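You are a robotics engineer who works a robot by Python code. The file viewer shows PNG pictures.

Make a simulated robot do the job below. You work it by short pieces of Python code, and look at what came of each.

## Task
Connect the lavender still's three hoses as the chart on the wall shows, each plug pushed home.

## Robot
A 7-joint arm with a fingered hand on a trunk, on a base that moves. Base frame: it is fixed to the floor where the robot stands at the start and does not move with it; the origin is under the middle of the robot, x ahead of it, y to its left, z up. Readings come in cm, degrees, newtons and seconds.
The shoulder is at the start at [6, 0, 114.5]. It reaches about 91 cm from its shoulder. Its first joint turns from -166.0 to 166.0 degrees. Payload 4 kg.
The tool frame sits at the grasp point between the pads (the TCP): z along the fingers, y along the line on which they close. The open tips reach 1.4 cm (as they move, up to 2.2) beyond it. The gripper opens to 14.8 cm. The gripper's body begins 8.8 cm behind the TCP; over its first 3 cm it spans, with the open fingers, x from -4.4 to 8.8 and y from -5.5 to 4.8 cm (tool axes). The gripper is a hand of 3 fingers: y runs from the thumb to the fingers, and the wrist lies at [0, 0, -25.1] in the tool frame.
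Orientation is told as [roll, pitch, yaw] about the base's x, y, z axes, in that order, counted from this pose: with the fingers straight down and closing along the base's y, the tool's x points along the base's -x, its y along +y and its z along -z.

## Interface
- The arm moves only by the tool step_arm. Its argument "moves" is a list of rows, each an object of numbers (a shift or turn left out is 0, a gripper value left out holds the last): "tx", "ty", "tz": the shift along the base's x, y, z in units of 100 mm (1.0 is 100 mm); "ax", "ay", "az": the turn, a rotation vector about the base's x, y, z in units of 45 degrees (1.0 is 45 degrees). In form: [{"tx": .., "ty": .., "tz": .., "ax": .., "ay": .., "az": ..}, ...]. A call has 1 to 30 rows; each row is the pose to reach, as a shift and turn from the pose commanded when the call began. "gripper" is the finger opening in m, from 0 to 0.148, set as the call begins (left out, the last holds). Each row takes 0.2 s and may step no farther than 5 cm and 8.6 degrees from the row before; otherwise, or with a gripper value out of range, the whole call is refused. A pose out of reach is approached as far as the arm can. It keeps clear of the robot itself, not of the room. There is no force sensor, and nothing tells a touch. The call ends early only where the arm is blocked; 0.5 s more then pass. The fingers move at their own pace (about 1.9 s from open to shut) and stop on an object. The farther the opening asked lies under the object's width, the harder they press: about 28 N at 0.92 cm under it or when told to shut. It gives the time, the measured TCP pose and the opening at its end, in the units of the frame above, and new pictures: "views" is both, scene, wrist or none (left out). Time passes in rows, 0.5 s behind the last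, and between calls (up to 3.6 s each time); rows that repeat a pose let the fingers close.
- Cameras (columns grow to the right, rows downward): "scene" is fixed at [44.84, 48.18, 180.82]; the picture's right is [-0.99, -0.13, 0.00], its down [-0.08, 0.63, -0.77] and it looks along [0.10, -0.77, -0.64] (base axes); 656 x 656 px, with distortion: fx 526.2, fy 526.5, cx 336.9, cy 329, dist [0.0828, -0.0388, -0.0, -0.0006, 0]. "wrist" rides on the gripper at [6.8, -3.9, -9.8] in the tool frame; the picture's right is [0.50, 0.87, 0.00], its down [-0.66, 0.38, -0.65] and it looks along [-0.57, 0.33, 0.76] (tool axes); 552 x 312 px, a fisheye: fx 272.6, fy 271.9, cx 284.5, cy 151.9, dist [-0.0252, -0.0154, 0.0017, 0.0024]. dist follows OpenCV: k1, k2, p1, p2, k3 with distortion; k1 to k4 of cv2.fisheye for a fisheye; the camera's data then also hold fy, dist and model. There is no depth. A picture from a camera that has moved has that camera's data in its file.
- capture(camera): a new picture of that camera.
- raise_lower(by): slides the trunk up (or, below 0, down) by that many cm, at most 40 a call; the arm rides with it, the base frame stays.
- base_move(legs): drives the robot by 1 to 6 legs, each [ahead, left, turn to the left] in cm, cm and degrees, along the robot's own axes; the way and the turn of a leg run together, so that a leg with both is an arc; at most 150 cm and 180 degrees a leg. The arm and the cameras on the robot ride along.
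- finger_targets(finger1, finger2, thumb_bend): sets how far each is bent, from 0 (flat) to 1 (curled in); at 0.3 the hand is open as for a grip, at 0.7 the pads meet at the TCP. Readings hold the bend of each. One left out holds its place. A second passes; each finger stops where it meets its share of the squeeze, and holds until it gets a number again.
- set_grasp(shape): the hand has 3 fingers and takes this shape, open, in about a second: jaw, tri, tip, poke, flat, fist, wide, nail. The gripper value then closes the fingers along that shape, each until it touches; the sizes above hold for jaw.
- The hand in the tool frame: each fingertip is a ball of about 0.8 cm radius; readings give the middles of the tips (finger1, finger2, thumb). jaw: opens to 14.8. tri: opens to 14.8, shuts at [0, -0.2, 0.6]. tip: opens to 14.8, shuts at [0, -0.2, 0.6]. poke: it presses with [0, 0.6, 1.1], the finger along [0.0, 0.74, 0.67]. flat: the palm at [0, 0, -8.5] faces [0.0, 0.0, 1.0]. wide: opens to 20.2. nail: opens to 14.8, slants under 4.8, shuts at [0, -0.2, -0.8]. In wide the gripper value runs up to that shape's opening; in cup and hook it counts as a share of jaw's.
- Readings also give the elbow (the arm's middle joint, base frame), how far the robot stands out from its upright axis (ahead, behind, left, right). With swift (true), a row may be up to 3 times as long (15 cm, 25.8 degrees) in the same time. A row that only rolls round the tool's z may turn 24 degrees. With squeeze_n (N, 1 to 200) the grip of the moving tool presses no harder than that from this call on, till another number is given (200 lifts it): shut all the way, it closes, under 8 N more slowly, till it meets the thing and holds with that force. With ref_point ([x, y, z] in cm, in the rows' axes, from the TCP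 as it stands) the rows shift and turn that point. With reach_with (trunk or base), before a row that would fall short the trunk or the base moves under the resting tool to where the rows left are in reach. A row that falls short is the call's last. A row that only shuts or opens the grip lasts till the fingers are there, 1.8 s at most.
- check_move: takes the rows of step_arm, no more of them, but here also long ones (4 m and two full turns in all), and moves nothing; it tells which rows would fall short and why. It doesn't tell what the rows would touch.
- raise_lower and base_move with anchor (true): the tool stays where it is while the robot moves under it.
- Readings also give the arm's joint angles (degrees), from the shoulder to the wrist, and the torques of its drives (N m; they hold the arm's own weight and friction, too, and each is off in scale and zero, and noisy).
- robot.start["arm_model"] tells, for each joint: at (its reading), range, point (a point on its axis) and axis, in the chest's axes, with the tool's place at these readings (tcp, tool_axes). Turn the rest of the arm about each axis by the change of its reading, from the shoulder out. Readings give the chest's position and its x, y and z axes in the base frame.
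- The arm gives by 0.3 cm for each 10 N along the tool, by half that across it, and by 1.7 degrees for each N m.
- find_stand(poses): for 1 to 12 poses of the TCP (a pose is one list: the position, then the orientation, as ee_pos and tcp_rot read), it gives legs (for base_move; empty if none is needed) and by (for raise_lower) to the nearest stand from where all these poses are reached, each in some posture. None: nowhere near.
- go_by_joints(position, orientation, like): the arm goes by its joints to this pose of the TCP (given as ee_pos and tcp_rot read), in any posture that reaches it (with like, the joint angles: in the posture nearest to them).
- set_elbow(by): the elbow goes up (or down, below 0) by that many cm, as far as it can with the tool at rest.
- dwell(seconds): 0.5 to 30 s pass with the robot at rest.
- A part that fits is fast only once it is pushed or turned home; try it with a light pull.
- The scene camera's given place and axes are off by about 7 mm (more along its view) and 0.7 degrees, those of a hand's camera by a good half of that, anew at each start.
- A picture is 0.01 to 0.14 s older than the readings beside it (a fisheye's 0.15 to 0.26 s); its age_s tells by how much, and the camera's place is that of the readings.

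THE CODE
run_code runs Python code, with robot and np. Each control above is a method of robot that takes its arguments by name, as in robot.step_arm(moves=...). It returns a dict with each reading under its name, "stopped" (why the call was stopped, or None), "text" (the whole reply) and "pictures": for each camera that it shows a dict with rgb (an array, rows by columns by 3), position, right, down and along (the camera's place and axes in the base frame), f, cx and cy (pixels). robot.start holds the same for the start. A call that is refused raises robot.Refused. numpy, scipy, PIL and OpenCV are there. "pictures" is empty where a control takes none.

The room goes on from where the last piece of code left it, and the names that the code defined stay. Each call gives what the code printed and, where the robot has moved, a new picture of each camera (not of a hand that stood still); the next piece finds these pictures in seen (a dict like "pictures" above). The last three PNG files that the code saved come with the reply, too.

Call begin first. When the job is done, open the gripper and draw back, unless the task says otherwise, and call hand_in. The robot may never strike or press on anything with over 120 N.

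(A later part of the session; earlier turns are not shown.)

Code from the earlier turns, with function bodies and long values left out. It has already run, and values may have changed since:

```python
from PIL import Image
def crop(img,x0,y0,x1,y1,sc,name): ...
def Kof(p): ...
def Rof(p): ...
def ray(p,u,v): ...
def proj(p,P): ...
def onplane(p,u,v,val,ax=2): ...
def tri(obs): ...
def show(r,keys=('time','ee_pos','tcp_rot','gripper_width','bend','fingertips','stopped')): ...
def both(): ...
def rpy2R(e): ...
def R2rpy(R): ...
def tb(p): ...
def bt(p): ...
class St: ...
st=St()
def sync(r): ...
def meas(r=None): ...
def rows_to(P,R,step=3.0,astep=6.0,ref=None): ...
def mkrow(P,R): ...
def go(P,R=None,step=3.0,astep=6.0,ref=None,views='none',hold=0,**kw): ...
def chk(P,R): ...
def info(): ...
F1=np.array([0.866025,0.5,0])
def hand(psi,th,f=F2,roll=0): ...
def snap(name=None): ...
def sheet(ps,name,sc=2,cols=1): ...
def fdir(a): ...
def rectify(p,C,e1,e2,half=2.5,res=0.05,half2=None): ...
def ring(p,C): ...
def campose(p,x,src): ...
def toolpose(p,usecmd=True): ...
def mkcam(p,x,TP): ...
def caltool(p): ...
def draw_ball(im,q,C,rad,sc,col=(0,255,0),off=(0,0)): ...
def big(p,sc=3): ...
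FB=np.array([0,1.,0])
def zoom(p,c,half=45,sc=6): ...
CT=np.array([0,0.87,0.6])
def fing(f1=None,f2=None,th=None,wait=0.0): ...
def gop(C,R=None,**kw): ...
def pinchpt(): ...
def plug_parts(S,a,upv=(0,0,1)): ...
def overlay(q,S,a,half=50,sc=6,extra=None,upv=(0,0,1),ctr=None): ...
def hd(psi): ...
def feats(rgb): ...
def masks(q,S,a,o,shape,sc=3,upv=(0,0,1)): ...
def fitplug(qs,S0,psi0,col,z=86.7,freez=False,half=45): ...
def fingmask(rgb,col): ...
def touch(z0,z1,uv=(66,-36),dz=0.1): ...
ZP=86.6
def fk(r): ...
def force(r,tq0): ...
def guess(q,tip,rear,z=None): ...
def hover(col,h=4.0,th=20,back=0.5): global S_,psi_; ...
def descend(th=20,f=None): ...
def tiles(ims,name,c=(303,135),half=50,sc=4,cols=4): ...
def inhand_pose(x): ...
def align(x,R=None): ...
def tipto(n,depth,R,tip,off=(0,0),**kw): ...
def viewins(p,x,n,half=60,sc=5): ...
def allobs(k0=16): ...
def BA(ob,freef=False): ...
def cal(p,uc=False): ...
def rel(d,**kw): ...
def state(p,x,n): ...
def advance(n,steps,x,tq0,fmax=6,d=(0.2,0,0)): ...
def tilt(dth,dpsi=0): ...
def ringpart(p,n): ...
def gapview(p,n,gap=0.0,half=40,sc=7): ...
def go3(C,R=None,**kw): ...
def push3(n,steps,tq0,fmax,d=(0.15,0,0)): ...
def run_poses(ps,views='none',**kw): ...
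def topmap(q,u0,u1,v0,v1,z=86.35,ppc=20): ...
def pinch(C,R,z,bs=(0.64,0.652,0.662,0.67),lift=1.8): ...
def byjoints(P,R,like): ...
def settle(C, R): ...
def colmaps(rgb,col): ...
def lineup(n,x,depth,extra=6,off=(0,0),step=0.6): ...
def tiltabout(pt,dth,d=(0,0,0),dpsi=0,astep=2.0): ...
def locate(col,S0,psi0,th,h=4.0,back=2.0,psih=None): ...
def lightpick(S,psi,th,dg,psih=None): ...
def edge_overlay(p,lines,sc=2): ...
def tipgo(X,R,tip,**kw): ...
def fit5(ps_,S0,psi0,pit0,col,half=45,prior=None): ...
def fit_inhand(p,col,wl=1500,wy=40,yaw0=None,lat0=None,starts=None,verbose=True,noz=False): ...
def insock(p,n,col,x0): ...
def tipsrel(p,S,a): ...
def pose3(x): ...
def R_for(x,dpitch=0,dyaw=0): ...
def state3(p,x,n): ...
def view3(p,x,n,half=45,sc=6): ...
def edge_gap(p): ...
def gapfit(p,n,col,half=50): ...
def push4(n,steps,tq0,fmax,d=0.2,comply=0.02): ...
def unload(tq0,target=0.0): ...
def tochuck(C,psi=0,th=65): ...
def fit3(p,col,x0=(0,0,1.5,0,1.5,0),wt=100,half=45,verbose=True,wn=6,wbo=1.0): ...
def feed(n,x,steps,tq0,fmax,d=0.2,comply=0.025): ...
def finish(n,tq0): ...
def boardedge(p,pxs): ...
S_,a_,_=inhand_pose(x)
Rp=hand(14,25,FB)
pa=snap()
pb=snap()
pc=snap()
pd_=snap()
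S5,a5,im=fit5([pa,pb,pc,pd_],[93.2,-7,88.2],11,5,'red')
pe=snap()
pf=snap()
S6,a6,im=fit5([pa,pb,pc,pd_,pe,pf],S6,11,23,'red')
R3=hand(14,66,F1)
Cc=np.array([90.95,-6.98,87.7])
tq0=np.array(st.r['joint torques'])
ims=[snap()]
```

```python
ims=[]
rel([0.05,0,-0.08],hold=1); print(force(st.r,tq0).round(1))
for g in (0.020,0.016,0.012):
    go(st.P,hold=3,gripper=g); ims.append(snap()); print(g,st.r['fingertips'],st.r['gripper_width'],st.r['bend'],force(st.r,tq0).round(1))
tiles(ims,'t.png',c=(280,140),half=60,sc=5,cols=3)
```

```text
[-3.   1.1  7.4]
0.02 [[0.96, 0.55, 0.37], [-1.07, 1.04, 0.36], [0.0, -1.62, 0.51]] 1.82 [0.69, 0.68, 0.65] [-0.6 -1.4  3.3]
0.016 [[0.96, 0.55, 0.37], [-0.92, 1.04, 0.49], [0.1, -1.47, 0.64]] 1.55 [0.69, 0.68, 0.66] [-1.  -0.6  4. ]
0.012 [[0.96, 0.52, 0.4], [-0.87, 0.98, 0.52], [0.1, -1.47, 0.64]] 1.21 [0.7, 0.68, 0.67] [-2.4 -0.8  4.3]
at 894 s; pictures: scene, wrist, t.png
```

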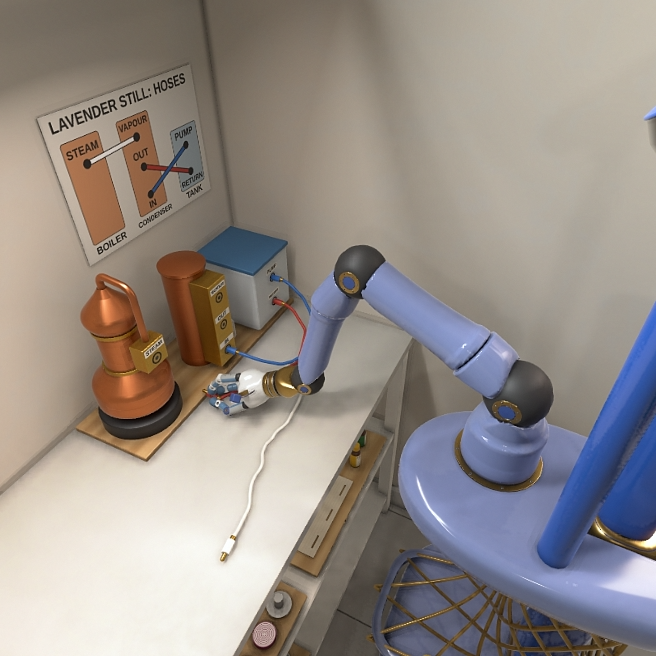

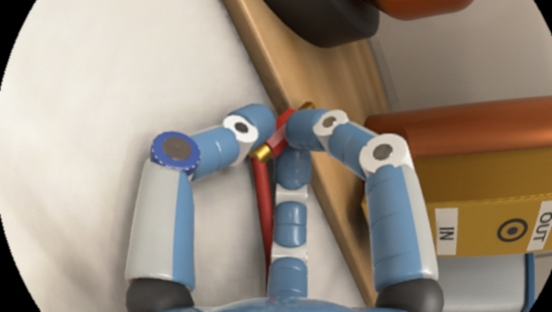

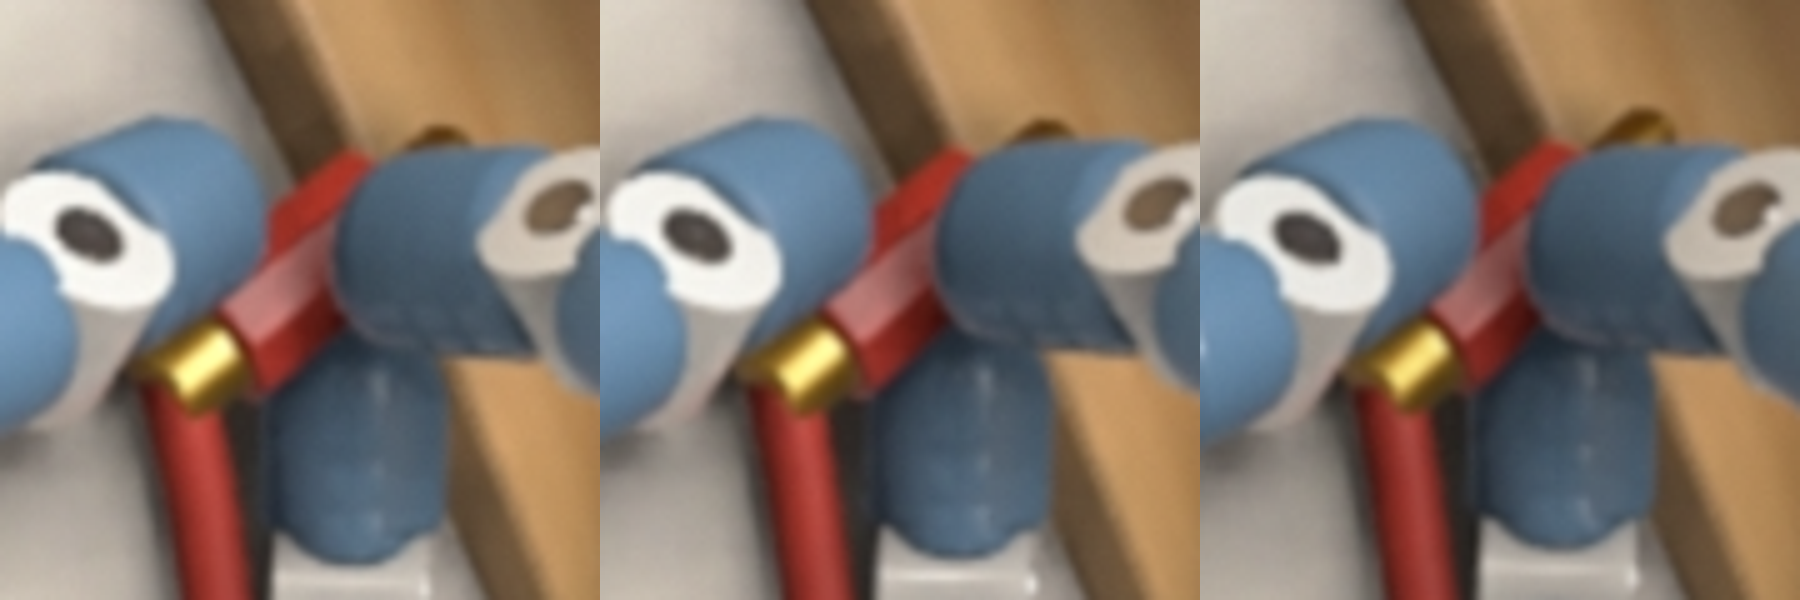

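```python
rel([0,0,0.12],hold=1)
go(st.P,hold=5,gripper=0.03); rel([-0.6,-0.15,2.0],step=0.6,hold=2); pa=snap()
go3([84,-8,97],step=2)
go(st.P,hold=6,gripper=0.09)
go3([82,-8,99],hand(12,36,F1),step=2)
fing(0.5,0.5,1.0); fing(0.6,0.6)
gop([85,-8,96],hand(12,34,FB),step=2.5,hold=1); info()
gop([88,-7.5,93],hand(-15,25,FB),step=1.5,hold=2); pb=snap()
gop([90.6,-7,90.5],hand(12,34,FB),step=1.0,hold=2); pc=snap()
S5,a5,im=fit5([pa,pb,pc],S6,12,24,'red'); Image.fromarray(im).save('f.png')
Image.fromarray(big(pc,2)).save('w.png')
```

```text
fing [0.5, 0.5, 0.91] [[3.9, 2.29, 0.67], [-3.87, 2.29, 0.63], [0.01, 2.0, -2.32]] None
fing [0.6, 0.6, 1.0] [[2.27, 1.25, 0.66], [-2.27, 1.28, 0.69], [-0.01, 2.8, -4.24]] None
t 908.4 tcp(uvz) [84.   -8.16 95.89] err [ 0.03  0.06 -0.12] aerr [ 0.02 -0.1   0.05] 
 q [19.7, 37.5, 22.3, 109.3, -59.5, 4.2, 40.9] elbow [ 48.28 -16.15 140.3 ] 
 tips [[2.27, 1.25, 0.66], [-2.27, 1.28, 0.69], [-0.02, 2.99, -3.8]] [0.6, 0.6, 1.0] tq [0.91, -14.54, 2.07, -5.21, -0.03, -0.58, -0.07]
fit5 [92.29 -6.84 86.53] [36.7  14.67] ferrule end [89.69 -8.78 85.68] 541
at 912 s; pictures: scene, wrist, f.png, w.png
```

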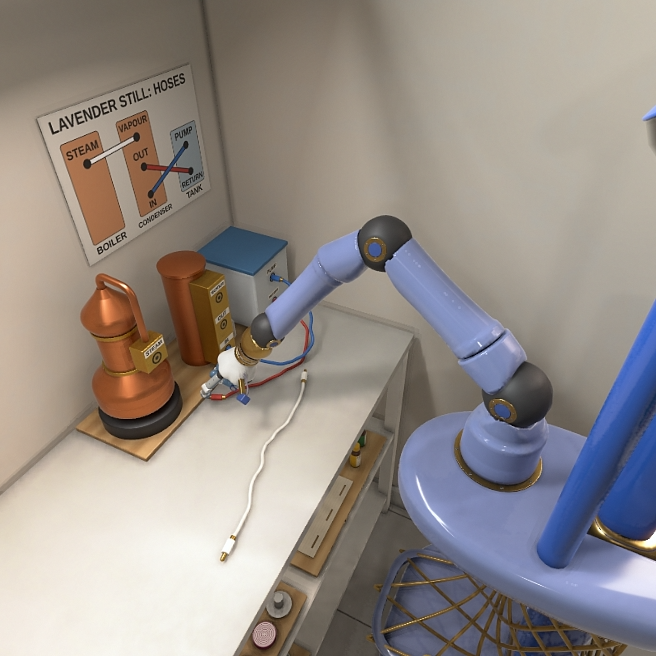

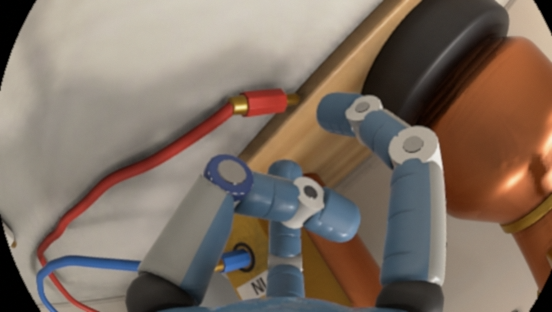

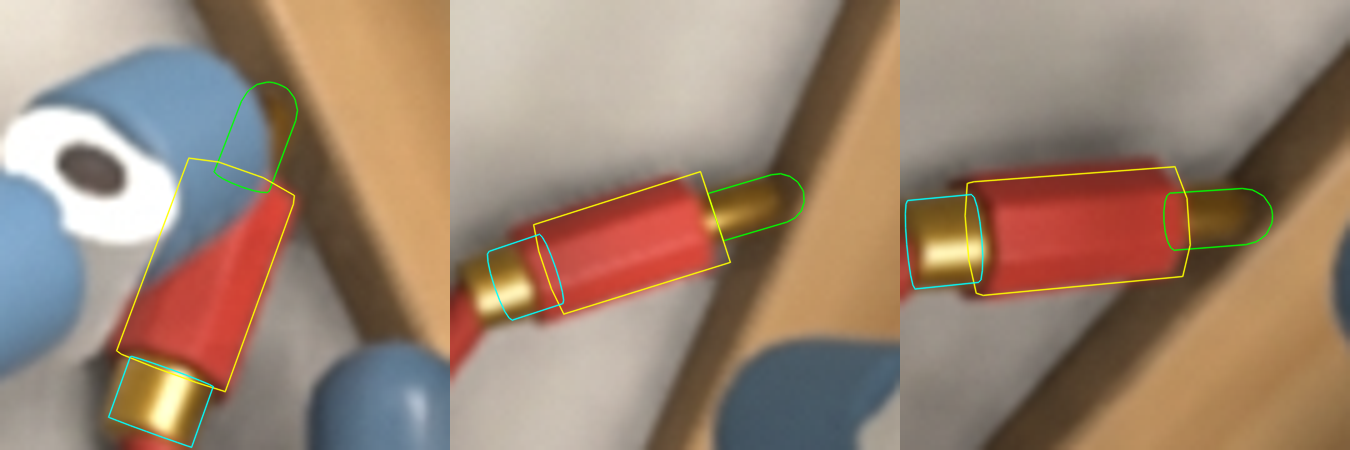

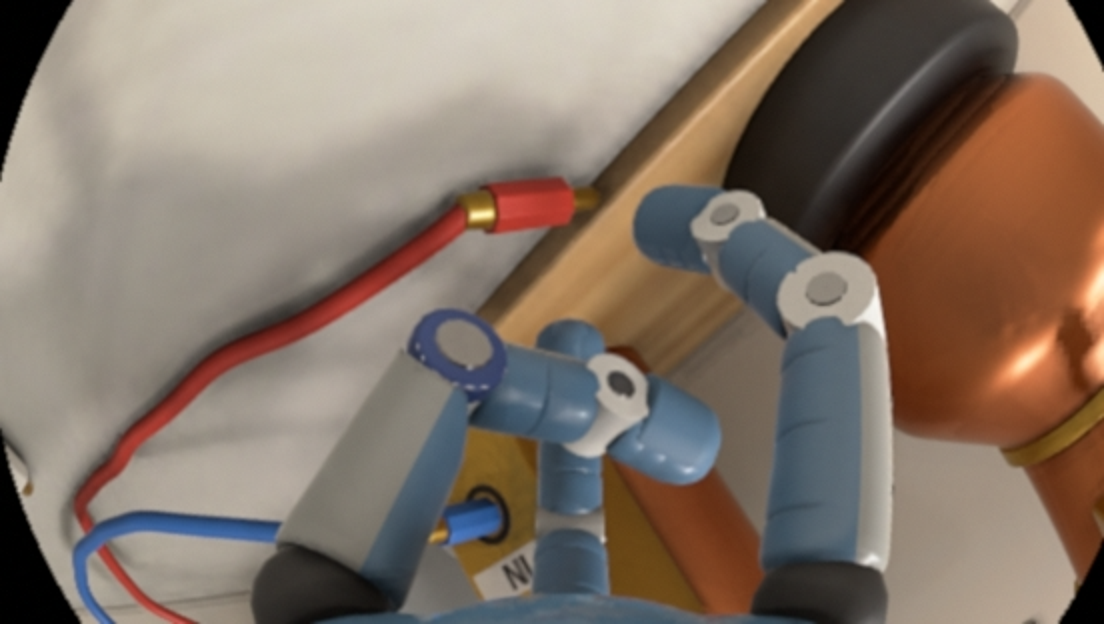

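```python
q=cal(pc); S0,psi0=guess(q,(297,99),(240,105)); S,psi=fitplug([cal(pb),q],S0,psi0,'red',ZP); print(S0,psi0,S,psi)
S,psi,im=locate('red',S,psi,24,h=3.5,back=1.7); Image.fromarray(im).save('f.png')
C,z0,ims=lightpick(S,psi,24,1.9)
tiles(ims,'t.png')
```

```text
[92.07 -6.8  86.6 ] 23.490887828913483 [91.86 -6.88 86.6 ] 23.71973901991797
plug [91.85 -6.79 86.6 ] 23.647496406383375 q [31.0, 61.7, 46.2, 84.3, -55.1, 32.0, 9.5] err [ 0.03  0.07 -0.17]
fing [0.63, 0.63, 1.0] [[1.85, 1.11, 0.6], [-1.77, 1.08, 0.59], [-0.01, 2.92, -3.95]] None
[(87.3, -0.1), (87.23, 0.2), (87.16, 0.4), (87.09, 0.3), (87.02, 0.5), (86.95, 1.4), (86.88, 2.3), (86.81, 4.5)] 86.9585165279837
fing [0.65, 0.65, 1.0] [[1.48, 0.84, 0.6], [-1.49, 0.88, 0.59], [0.0, 2.91, -3.82]] None
fing [0.66, 0.66, 1.0] [[1.4, 0.69, 0.48], [-1.32, 0.7, 0.64], [-0.06, 2.91, -3.85]] None
[[1.34, 1.06, 0.75], [-1.48, 0.85, 0.66], [0.0, 2.91, -3.83]]
at 927 s; pictures: scene, wrist, f.png, t.png
```

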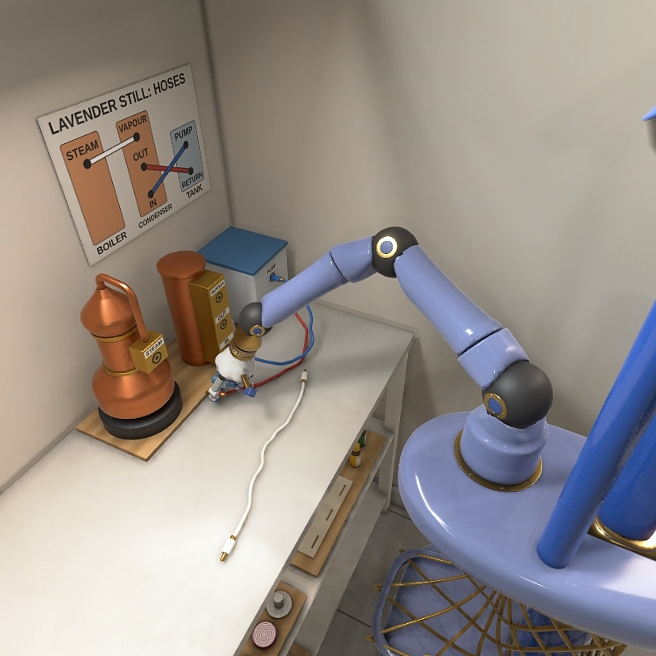

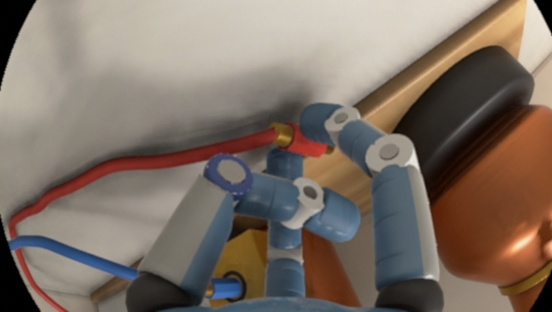

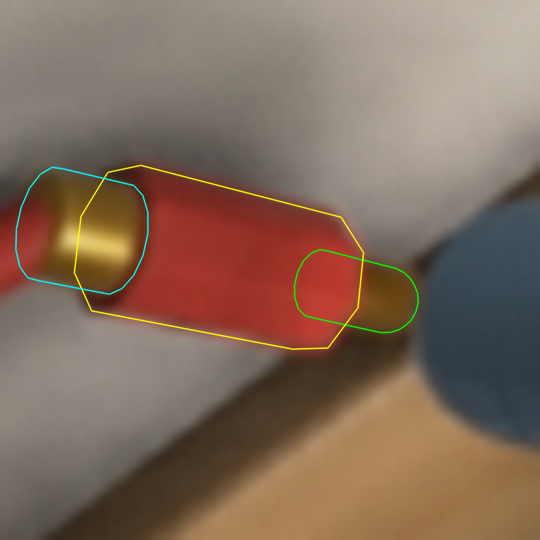

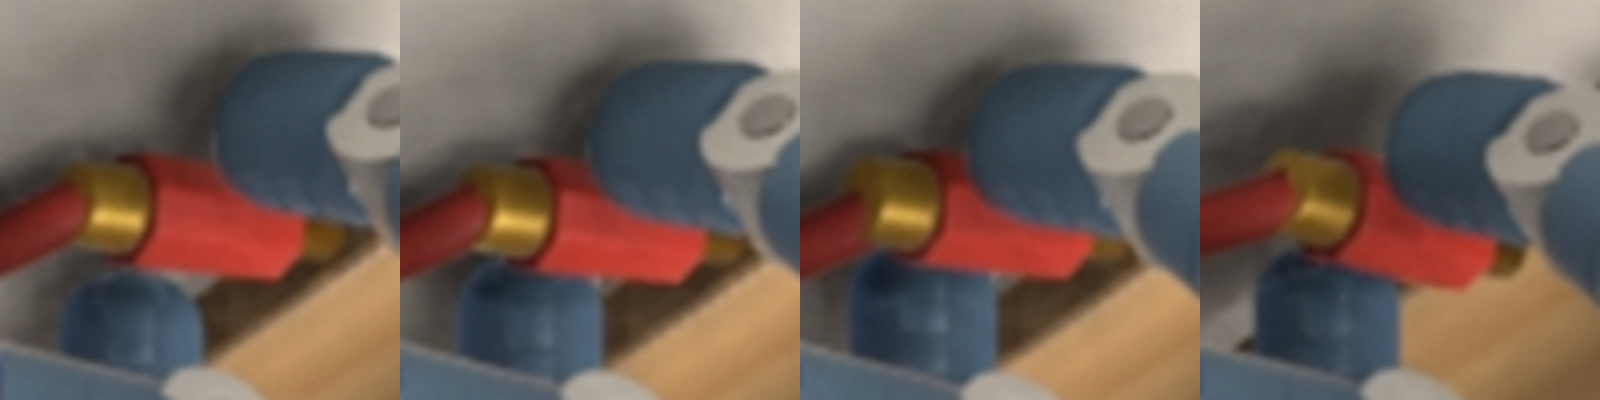

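```python
rel([-0.6,-0.2,0.1],step=0.3); rel([-2.5,-0.8,0.8],step=0.6,hold=1); p=snap(); print(st.r['fingertips'])
x,im=fit_inhand(p,'red'); Image.fromarray(im).save('f.png')
```

```text
[[1.34, 1.06, 0.75], [-1.48, 0.85, 0.66], [0.01, 2.95, -3.89]]
inhand [ -0.1    1.83  -0.46  -6.96  20.8  -27.57] yaw0 -4.6 tip [-0.48  3.66  2.15] axis-mid [-0.04 -0.14  0.36] behind shoulder 1.72 cost 86.2 81.5
at 930 s; pictures: scene, wrist, f.png
```

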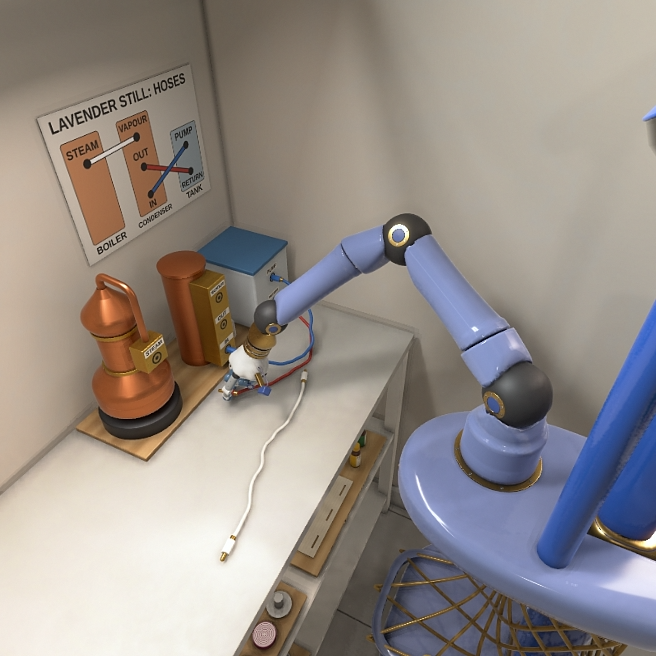

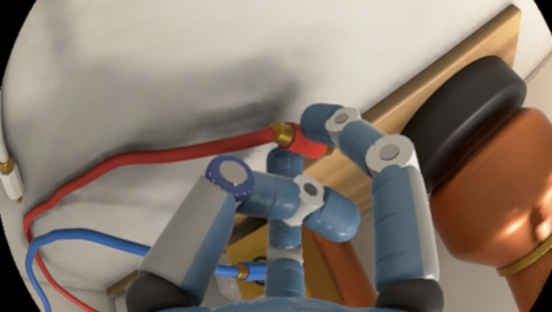

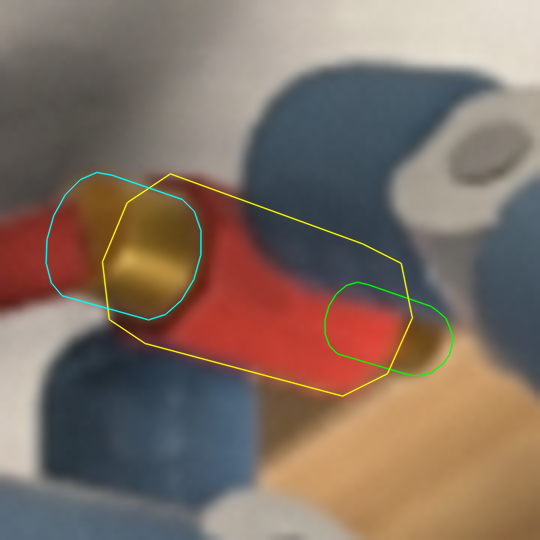

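```python
S_,a_,_=inhand_pose(x)
gop([84,-11,89.5],hand(15,22,FB),step=0.8); gop([88,-10,89.7],hand(15,21,FB),step=0.8,hold=1); p=snap()
x,im=fit_inhand(p,'red',starts=[x]); S_,a_,_=inhand_pose(x)
Rp=hand(8-x[3]*10,x[4]*10,FB); print(np.degrees(tb(Rp@a_)))
tg=np.array([94.1,-8.5,0])
tipgo([92.0,-8.7,89.3],Rp,S_,step=0.8,astep=3)
tipgo(tg+[0,0,89.0],Rp,S_,step=0.6,hold=1); tq=[st.r['joint torques']]; ims=[snap()]
tipgo(tg+[0,0,88.75],Rp,S_,hold=1); tq.append(st.r['joint torques']); tq0=np.mean(tq,0); ims.append(snap())
for z in (88.55,88.4,88.3,88.2,88.1):
    tipgo(tg+[0,0,z],Rp,S_,hold=1); F=force(st.r,tq0); p=snap(); ims.append(p); P,R=toolpose(p,False)
    print(z,F.round(1),tb(P+R@S_),tb(P+R@p['tips'][:2].mean(0)))
    if F[2]>1.0: break
tiles(ims,'t.png',c=(303,140),half=50,sc=4,cols=4)
```

```text
inhand [ -0.09   1.8   -0.44  -7.09  21.09 -27.62] yaw0 -4.6 tip [-0.47  3.62  2.14] axis-mid [-0.03 -0.14  0.35] behind shoulder 1.68 cost 78.1 74.3
[56.74  7.97  0.  ]
88.55 [ 0.4 -0.1 -0.5] [94.18 -8.46 88.54] [92.51 -8.67 88.91]
88.4 [ 0.6 -0.1 -0.6] [94.16 -8.4  88.34] [92.48 -8.61 88.7 ]
88.3 [ 0.5 -0.  -0.5] [94.17 -8.4  88.31] [92.5  -8.6  88.67]
88.2 [ 0.4 -0.  -0.5] [94.22 -8.54 88.16] [92.54 -8.74 88.52]
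88.1 [0.4 0.  0.2] [94.09 -8.47 88.06] [92.42 -8.67 88.43]
at 939 s; pictures: scene, wrist, t.png
```

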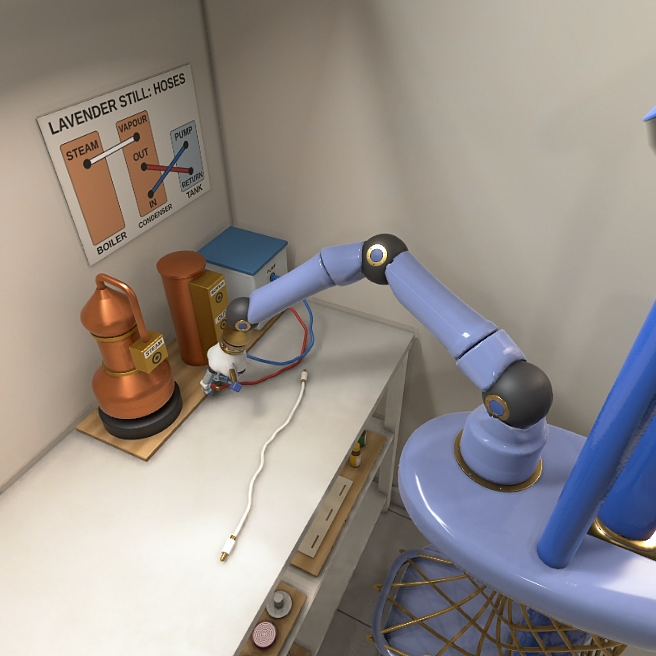

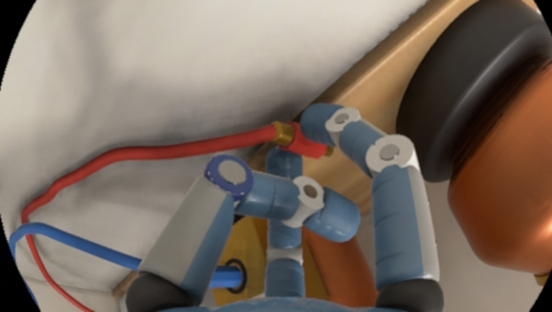

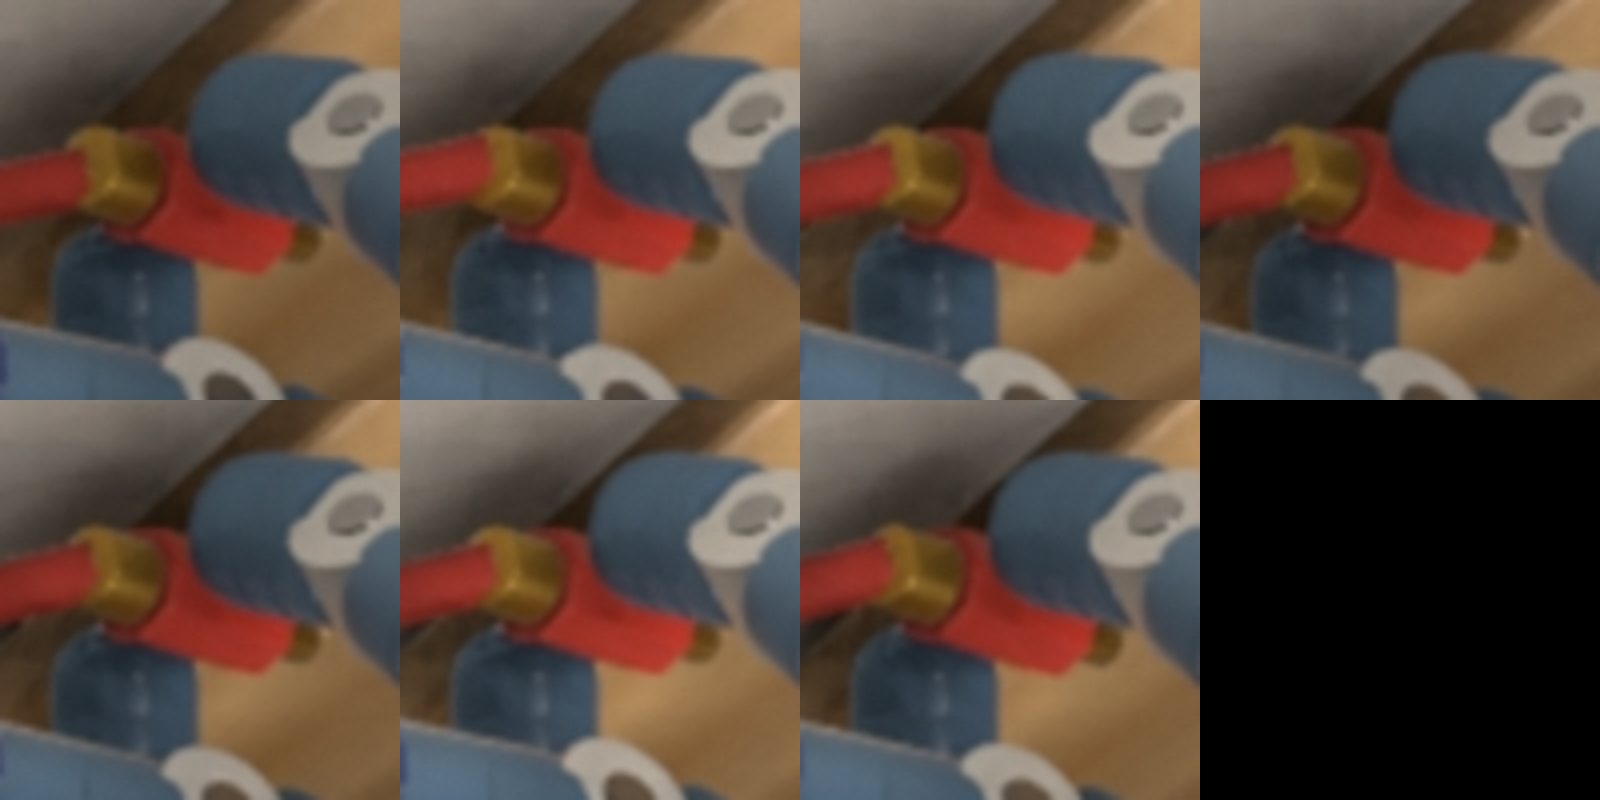

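```python
ims=[]
tipgo(tg+[0,0,88.03],Rp,S_,hold=1); print(force(st.r,tq0).round(1)); ims.append(snap())
for b in (0.652,0.635,0.6):
    fing(b,b); ims.append(snap())
tiles(ims,'t.png',c=(303,140),half=50,sc=4,cols=4)
pa=snap()
rel([-0.8,0,2.5],step=0.7,hold=2); pb=snap()
gop([88,-8.5,93],hand(-15,22,FB),step=1.5,hold=2); pc=snap()
gop([88,-10,92.5],hand(20,40,FB),step=1.5,hold=2); pd_=snap()
S5,a5,im=fit5([pa,pb,pc,pd_],[94.1,-8.5,88.2],8,3,'red'); Image.fromarray(im).save('f.png')
Image.fromarray(big(pc,2)).save('w.png')
```

```text
[0.3 0.1 0.4]
fing [0.65, 0.65, 1.0] [[1.37, 0.8, 0.67], [-1.45, 0.81, 0.62], [0.0, 2.86, -3.91]] None
fing [0.63, 0.63, 1.0] [[1.78, 1.11, 0.63], [-1.91, 1.07, 0.53], [0.0, 2.86, -3.91]] None
fing [0.6, 0.6, 1.0] [[2.27, 1.27, 0.62], [-2.21, 1.28, 0.56], [0.0, 2.86, -3.91]] None
fit5 [92.97 -8.68 88.33] [ 1.54 35.53] ferrule end [90.25 -8.75 86.39] 1051
at 948 s; pictures: scene, wrist, t.png, f.png, w.png
```

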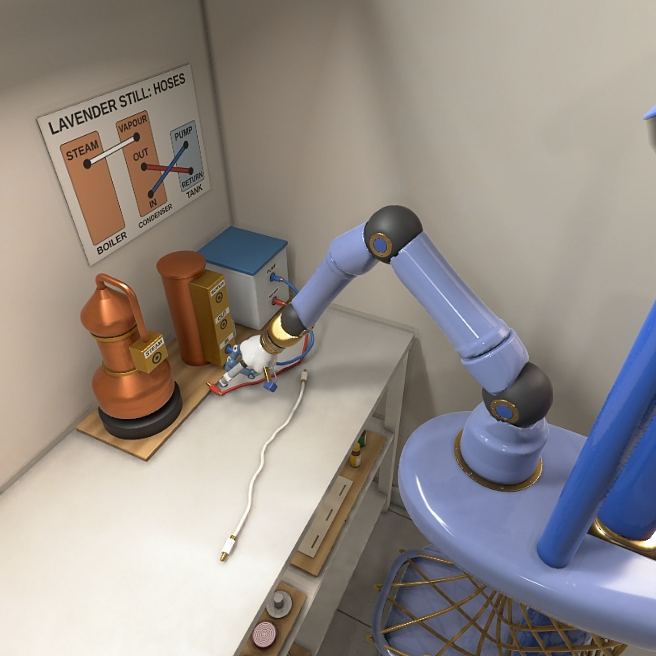

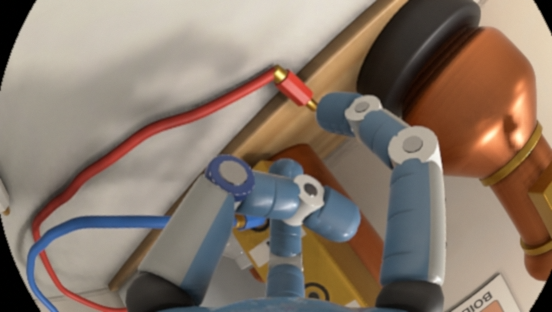

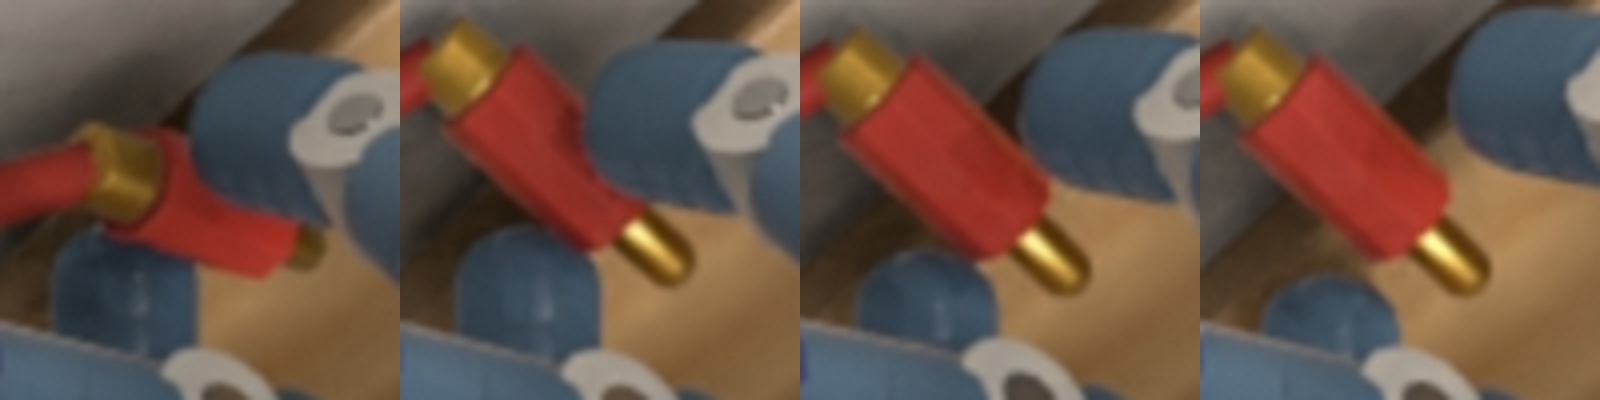

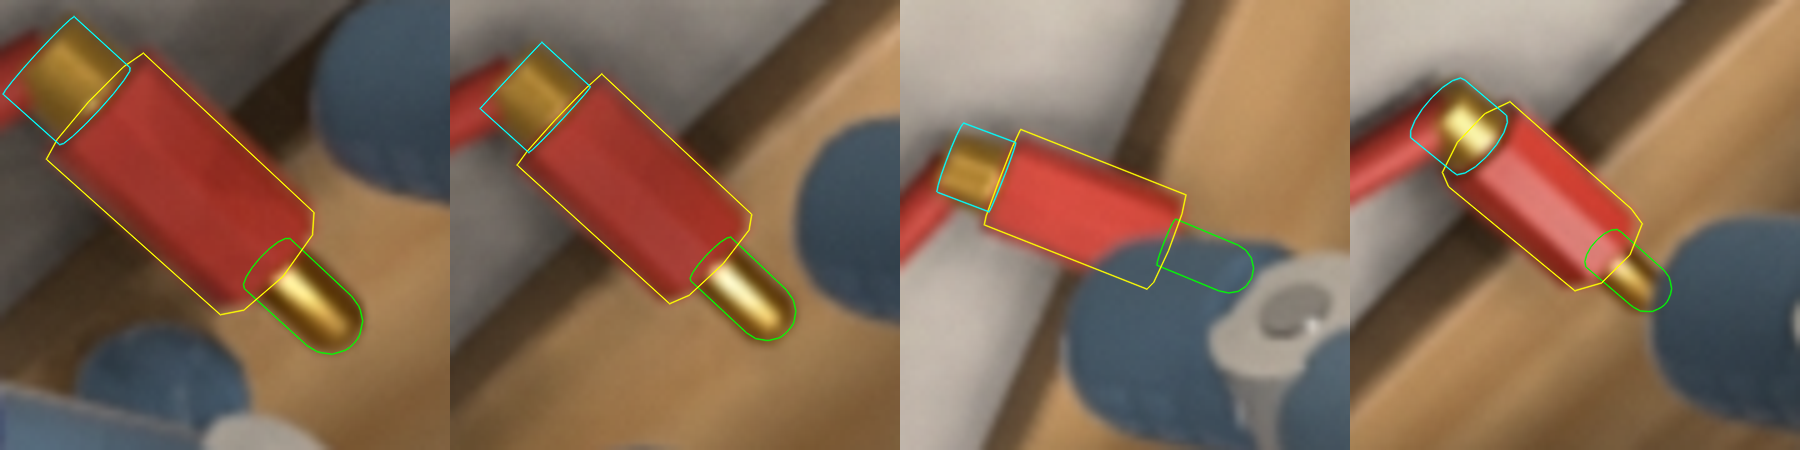

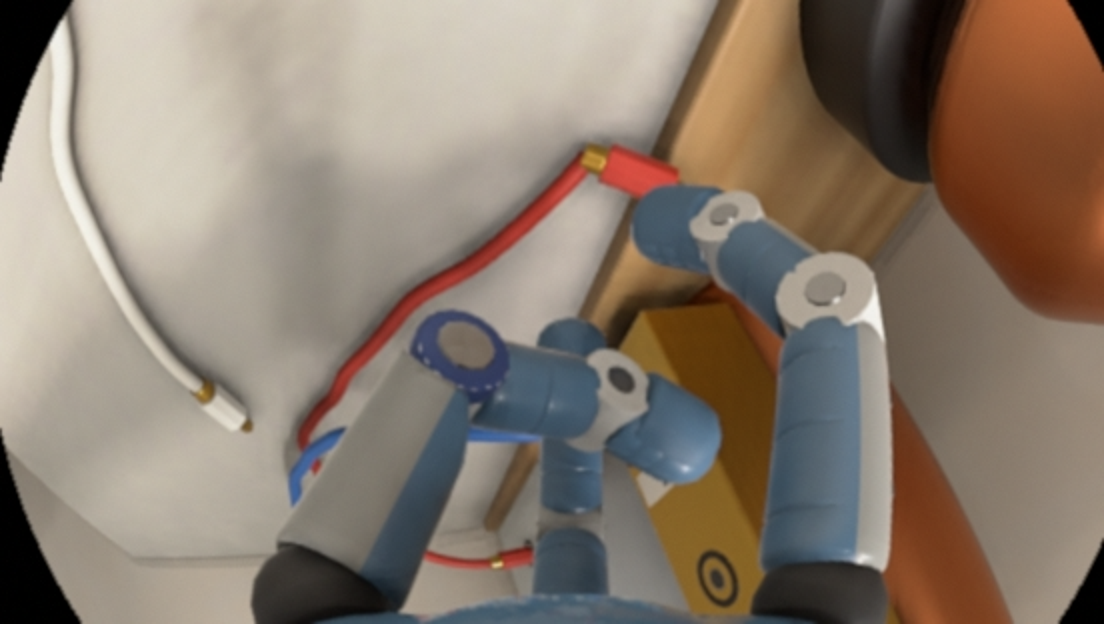

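```python
Rp=hand(2,28,FB); C=S5-1.8*a5; print(C)
gop([C[0]-1,C[1],91.5],Rp,step=1.2); fing(0.63,0.63)
gop([C[0],C[1],89.0],step=0.8); gop([C[0],C[1],C[2]+0.1],step=0.4,hold=1); ims=[snap()]
for b in (0.653,0.663): fing(b,b); ims.append(snap())
rel([-1.0,-0.3,0.15],step=0.3); rel([-3.0,-2.0,0],step=0.5,hold=1); ims.append(snap())
rel([0,0,-0.25],hold=1)
for b in (0.65,0.6): fing(b,b); ims.append(snap())
rel([0,0,3.5],step=1,hold=2); p=snap(); ims.append(p)
tiles(ims,'t.png',c=(290,130),half=60,sc=3,cols=4)
Image.fromarray(big(p,2)).save('w.png')
```

```text
[91.51 -8.72 87.29]
fing [0.63, 0.63, 1.0] [[1.77, 0.99, 0.61], [-1.77, 1.06, 0.55], [0.09, 2.87, -3.86]] None
fing [0.65, 0.65, 1.0] [[1.5, 0.83, 0.58], [-1.46, 0.94, 0.69], [-0.04, 2.84, -3.9]] None
fing [0.66, 0.66, 1.0] [[1.37, 0.67, 0.7], [-1.43, 0.76, 0.49], [-0.09, 2.9, -3.78]] None
fing [0.64, 0.65, 1.0] [[1.54, 0.95, 0.56], [-1.66, 0.93, 0.45], [-0.03, 2.93, -3.86]] None
fing [0.6, 0.6, 1.0] [[2.2, 1.34, 0.56], [-2.25, 1.3, 0.6], [-0.03, 2.92, -3.87]] None
at 962 s; pictures: scene, wrist, t.png, w.png
```

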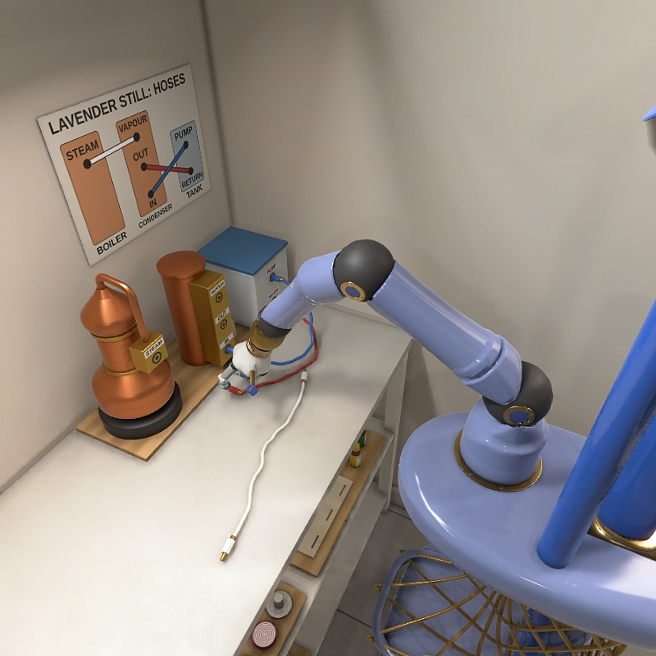

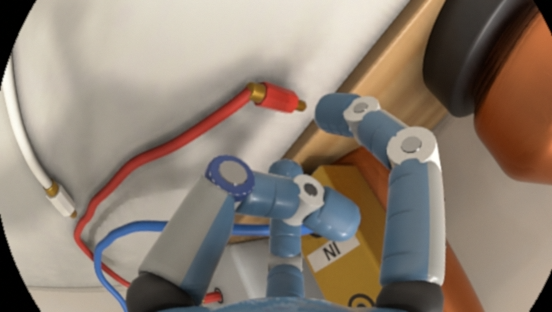

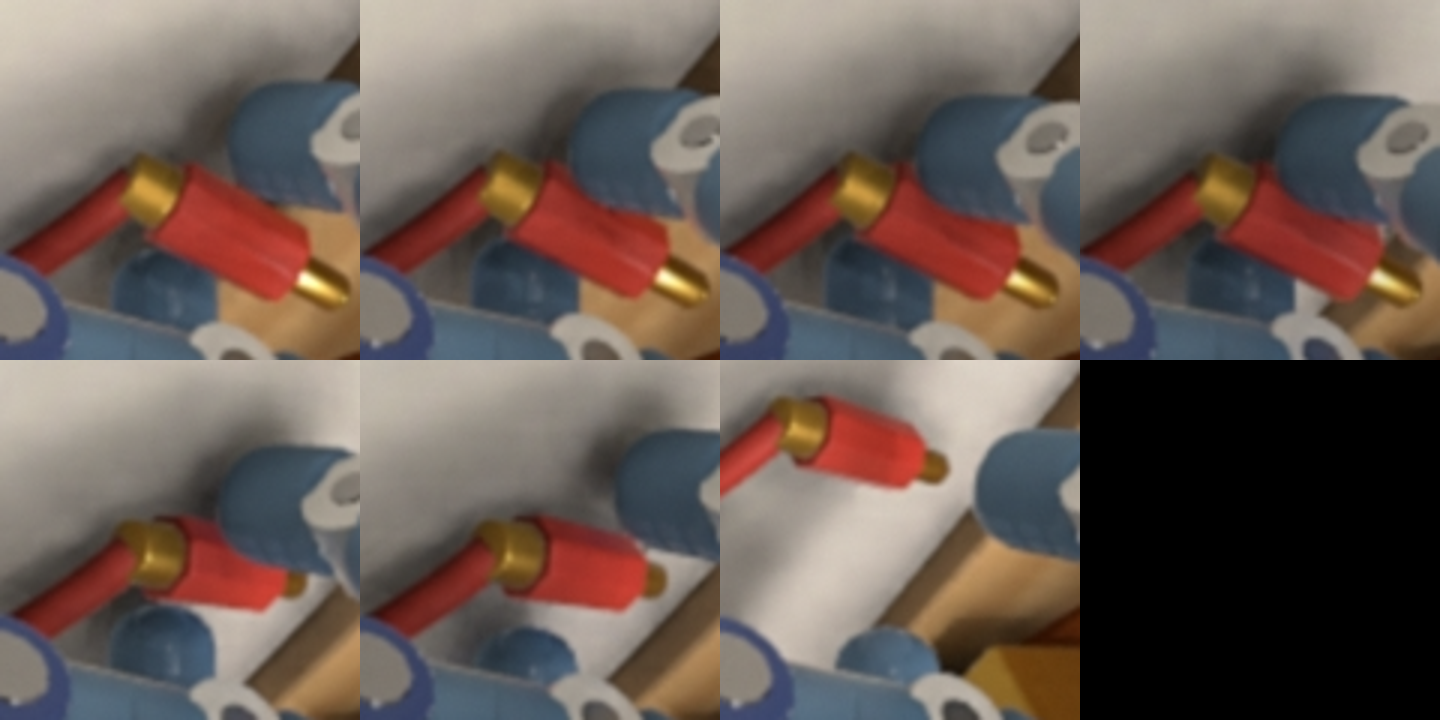

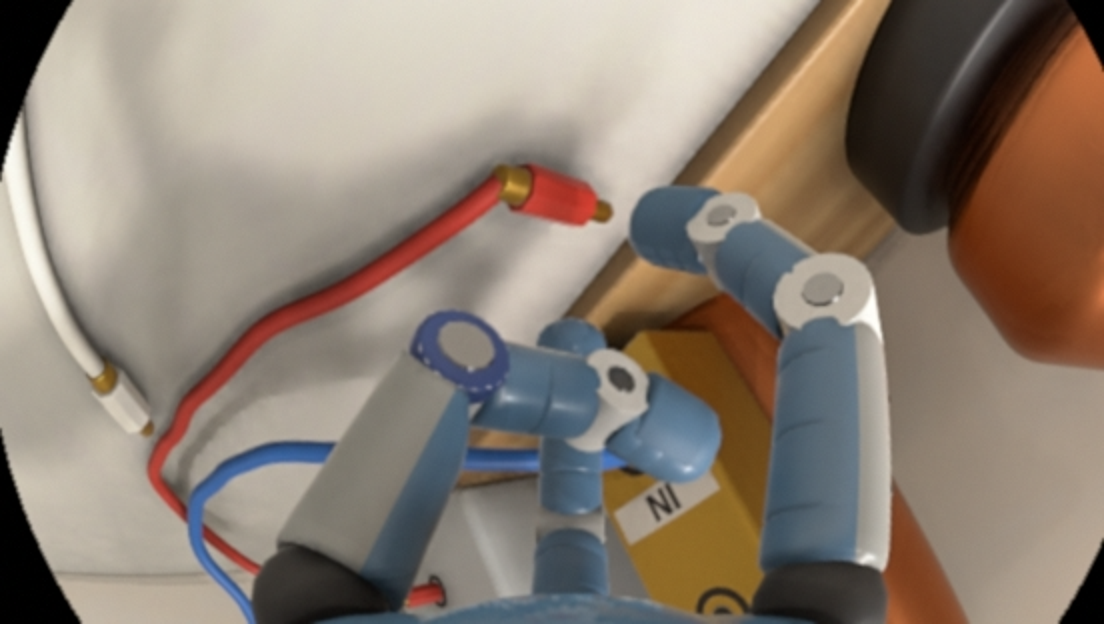

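```python
q=cal(p); S0,psi0=guess(q,(304,106),(257,93)); S,psi=fitplug([q],S0,psi0,'red',ZP); print(S0,psi0,S,psi)
S,psi,im=locate('red',S,psi,22,h=3.5,back=1.6); Image.fromarray(im).save('f.png')
C,z0,ims=lightpick(S,psi,22,1.7)
tiles(ims,'t.png')
```

```text
[ 89.7  -11.31  86.6 ] -2.66213210202349 [ 89.45 -11.31  86.6 ] -3.8289327083637
plug [ 89.27 -11.21  86.6 ] -4.0798221037959195 q [-23.1, 53.7, -35.4, 91.3, -122.8, -28.6, 141.2] err [ 0.09 -0.11 -0.02]
fing [0.63, 0.63, 1.0] [[1.74, 1.1, 0.63], [-1.84, 1.15, 0.61], [-0.02, 2.87, -3.84]] None
[(87.3, 0.7), (87.23, -0.8), (87.16, -0.1), (87.09, -0.1), (87.02, 0.4), (86.95, 2.2), (86.88, 2.5)] 86.96340601564812
fing [0.65, 0.65, 1.0] [[1.6, 0.88, 0.61], [-1.56, 0.95, 0.5], [-0.02, 2.95, -3.8]] None
fing [0.66, 0.66, 1.0] [[1.26, 0.69, 0.6], [-1.43, 0.75, 0.68], [0.01, 2.88, -3.89]] None
[[1.56, 0.9, 0.67], [-1.16, 0.99, 0.51], [0.01, 2.88, -3.89]]
at 977 s; pictures: scene, wrist, f.png, t.png
```

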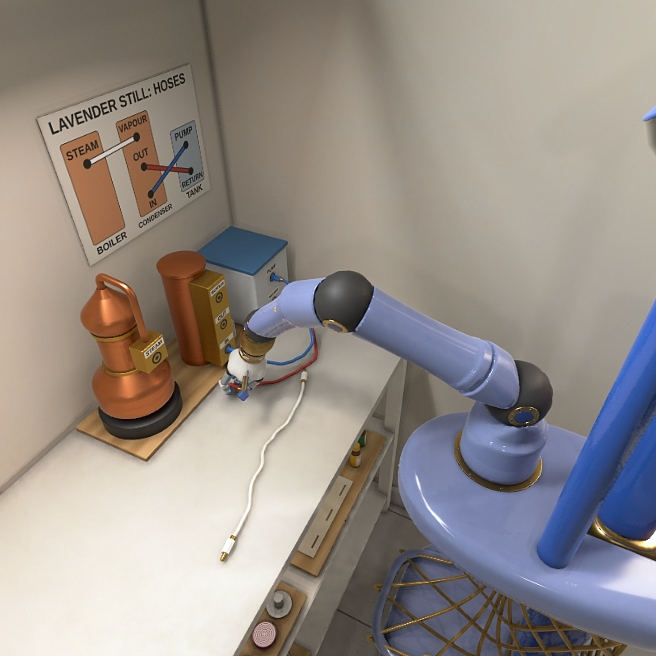

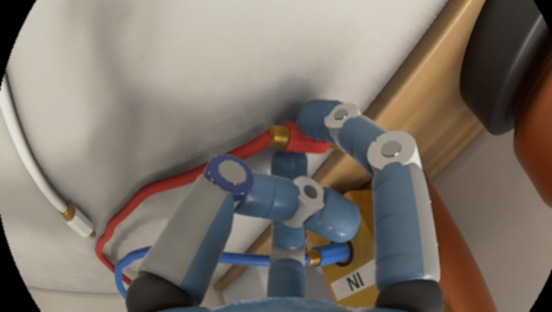

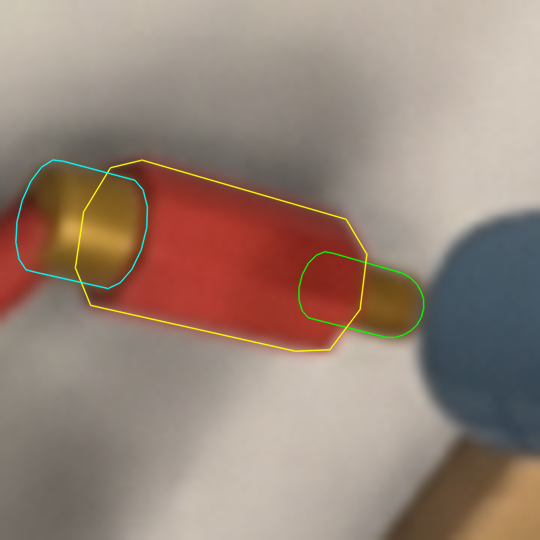

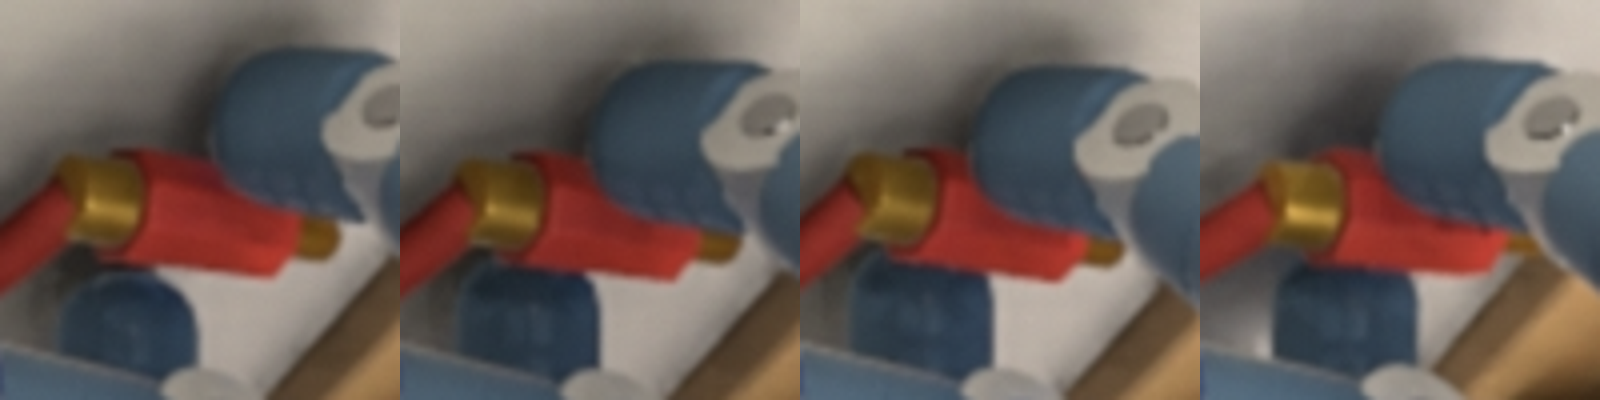

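```python
print([ (j['range']) for j in robot.start['arm_model']['joints']] if 'joints' in robot.start['arm_model'] else robot.start['arm_model'])
info()
path=[([82,-11.5,90.5],10,22),([76,-16,93.5],20,22),([75,-24,94],15,22),([82,-26,93.5],8,22),([88,-27.3,91],5,22),([91.5,-27.8,88.8],3,24)]
rows=[]
for C_,psi_,th_ in path:
    R_=hand(psi_,th_,FB); rows.append(mkrow(bt(C_)-R_@CT,R_))
print(robot.check_move(moves=rows)['text'])
```

```text
{'at': [3.79, -15.49, -51.98, 83.96, -12.61, 105.38, -148.12], 'range': [[-164.0, 164.0], [-84.0, 118.0], [-147.0, 147.0], [2.0, 147.0], [-164.0, 164.0], [-115.0, 115.0], [-172.0, 172.0]], 'point': [[6.01, 0.0, -16.17], [6.01, 0.0, 0.02], [3.32, 0.18, 9.75], [-0.99, -2.42, 33.06], [3.1, -10.51, 39.23], [14.3, -28.52, 45.06], [14.3, -28.52, 38.06]], 'axis': [[-0.0001, 0.0, -1.0], [0.0662, 0.9978, 0.0], [-0.2665, 0.0177, 0.9637], [0.7983, 0.5644, 0.2104], [0.5091, -0.8189, 0.265], [0.8493, 0.528, 0.0], [-0.0001, 0.0002, -1.0]], 'slides': [False, False, False, False, False, False, False], 'tcp': [14.29, -28.52, 19.99], 'tool_axes': [[-1.0, 0.0001, 0.0001], [0.0001, 1.0, 0.0002], [-0.0001, 0.0002, -1.0]]}
t 977.0 tcp(uvz) [ 86.76 -11.12  88.43] err [ 0.21 -0.1  -0.06] aerr [-0.22 -0.28 -0.07] 
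 q [-22.6, 55.3, -34.1, 91.8, -120.2, -26.6, 139.2] elbow [ 54.19  -0.35 132.37] 
 tips [[1.56, 0.9, 0.67], [-1.16, 0.99, 0.51], [0.01, 2.88, -3.89]] [0.65, 0.66, 1.0] tq [0.87, -16.11, -3.59, -5.02, 0.09, 0.23, -0.09]
every row is in reach
fingertips at the last pose, as now bent (base frame): [[79.1, -52.9, 88.6], [78.5, -55.6, 88.9], [78.7, -54.4, 93.6]]
at 977 s; pictures: scene, wrist
```

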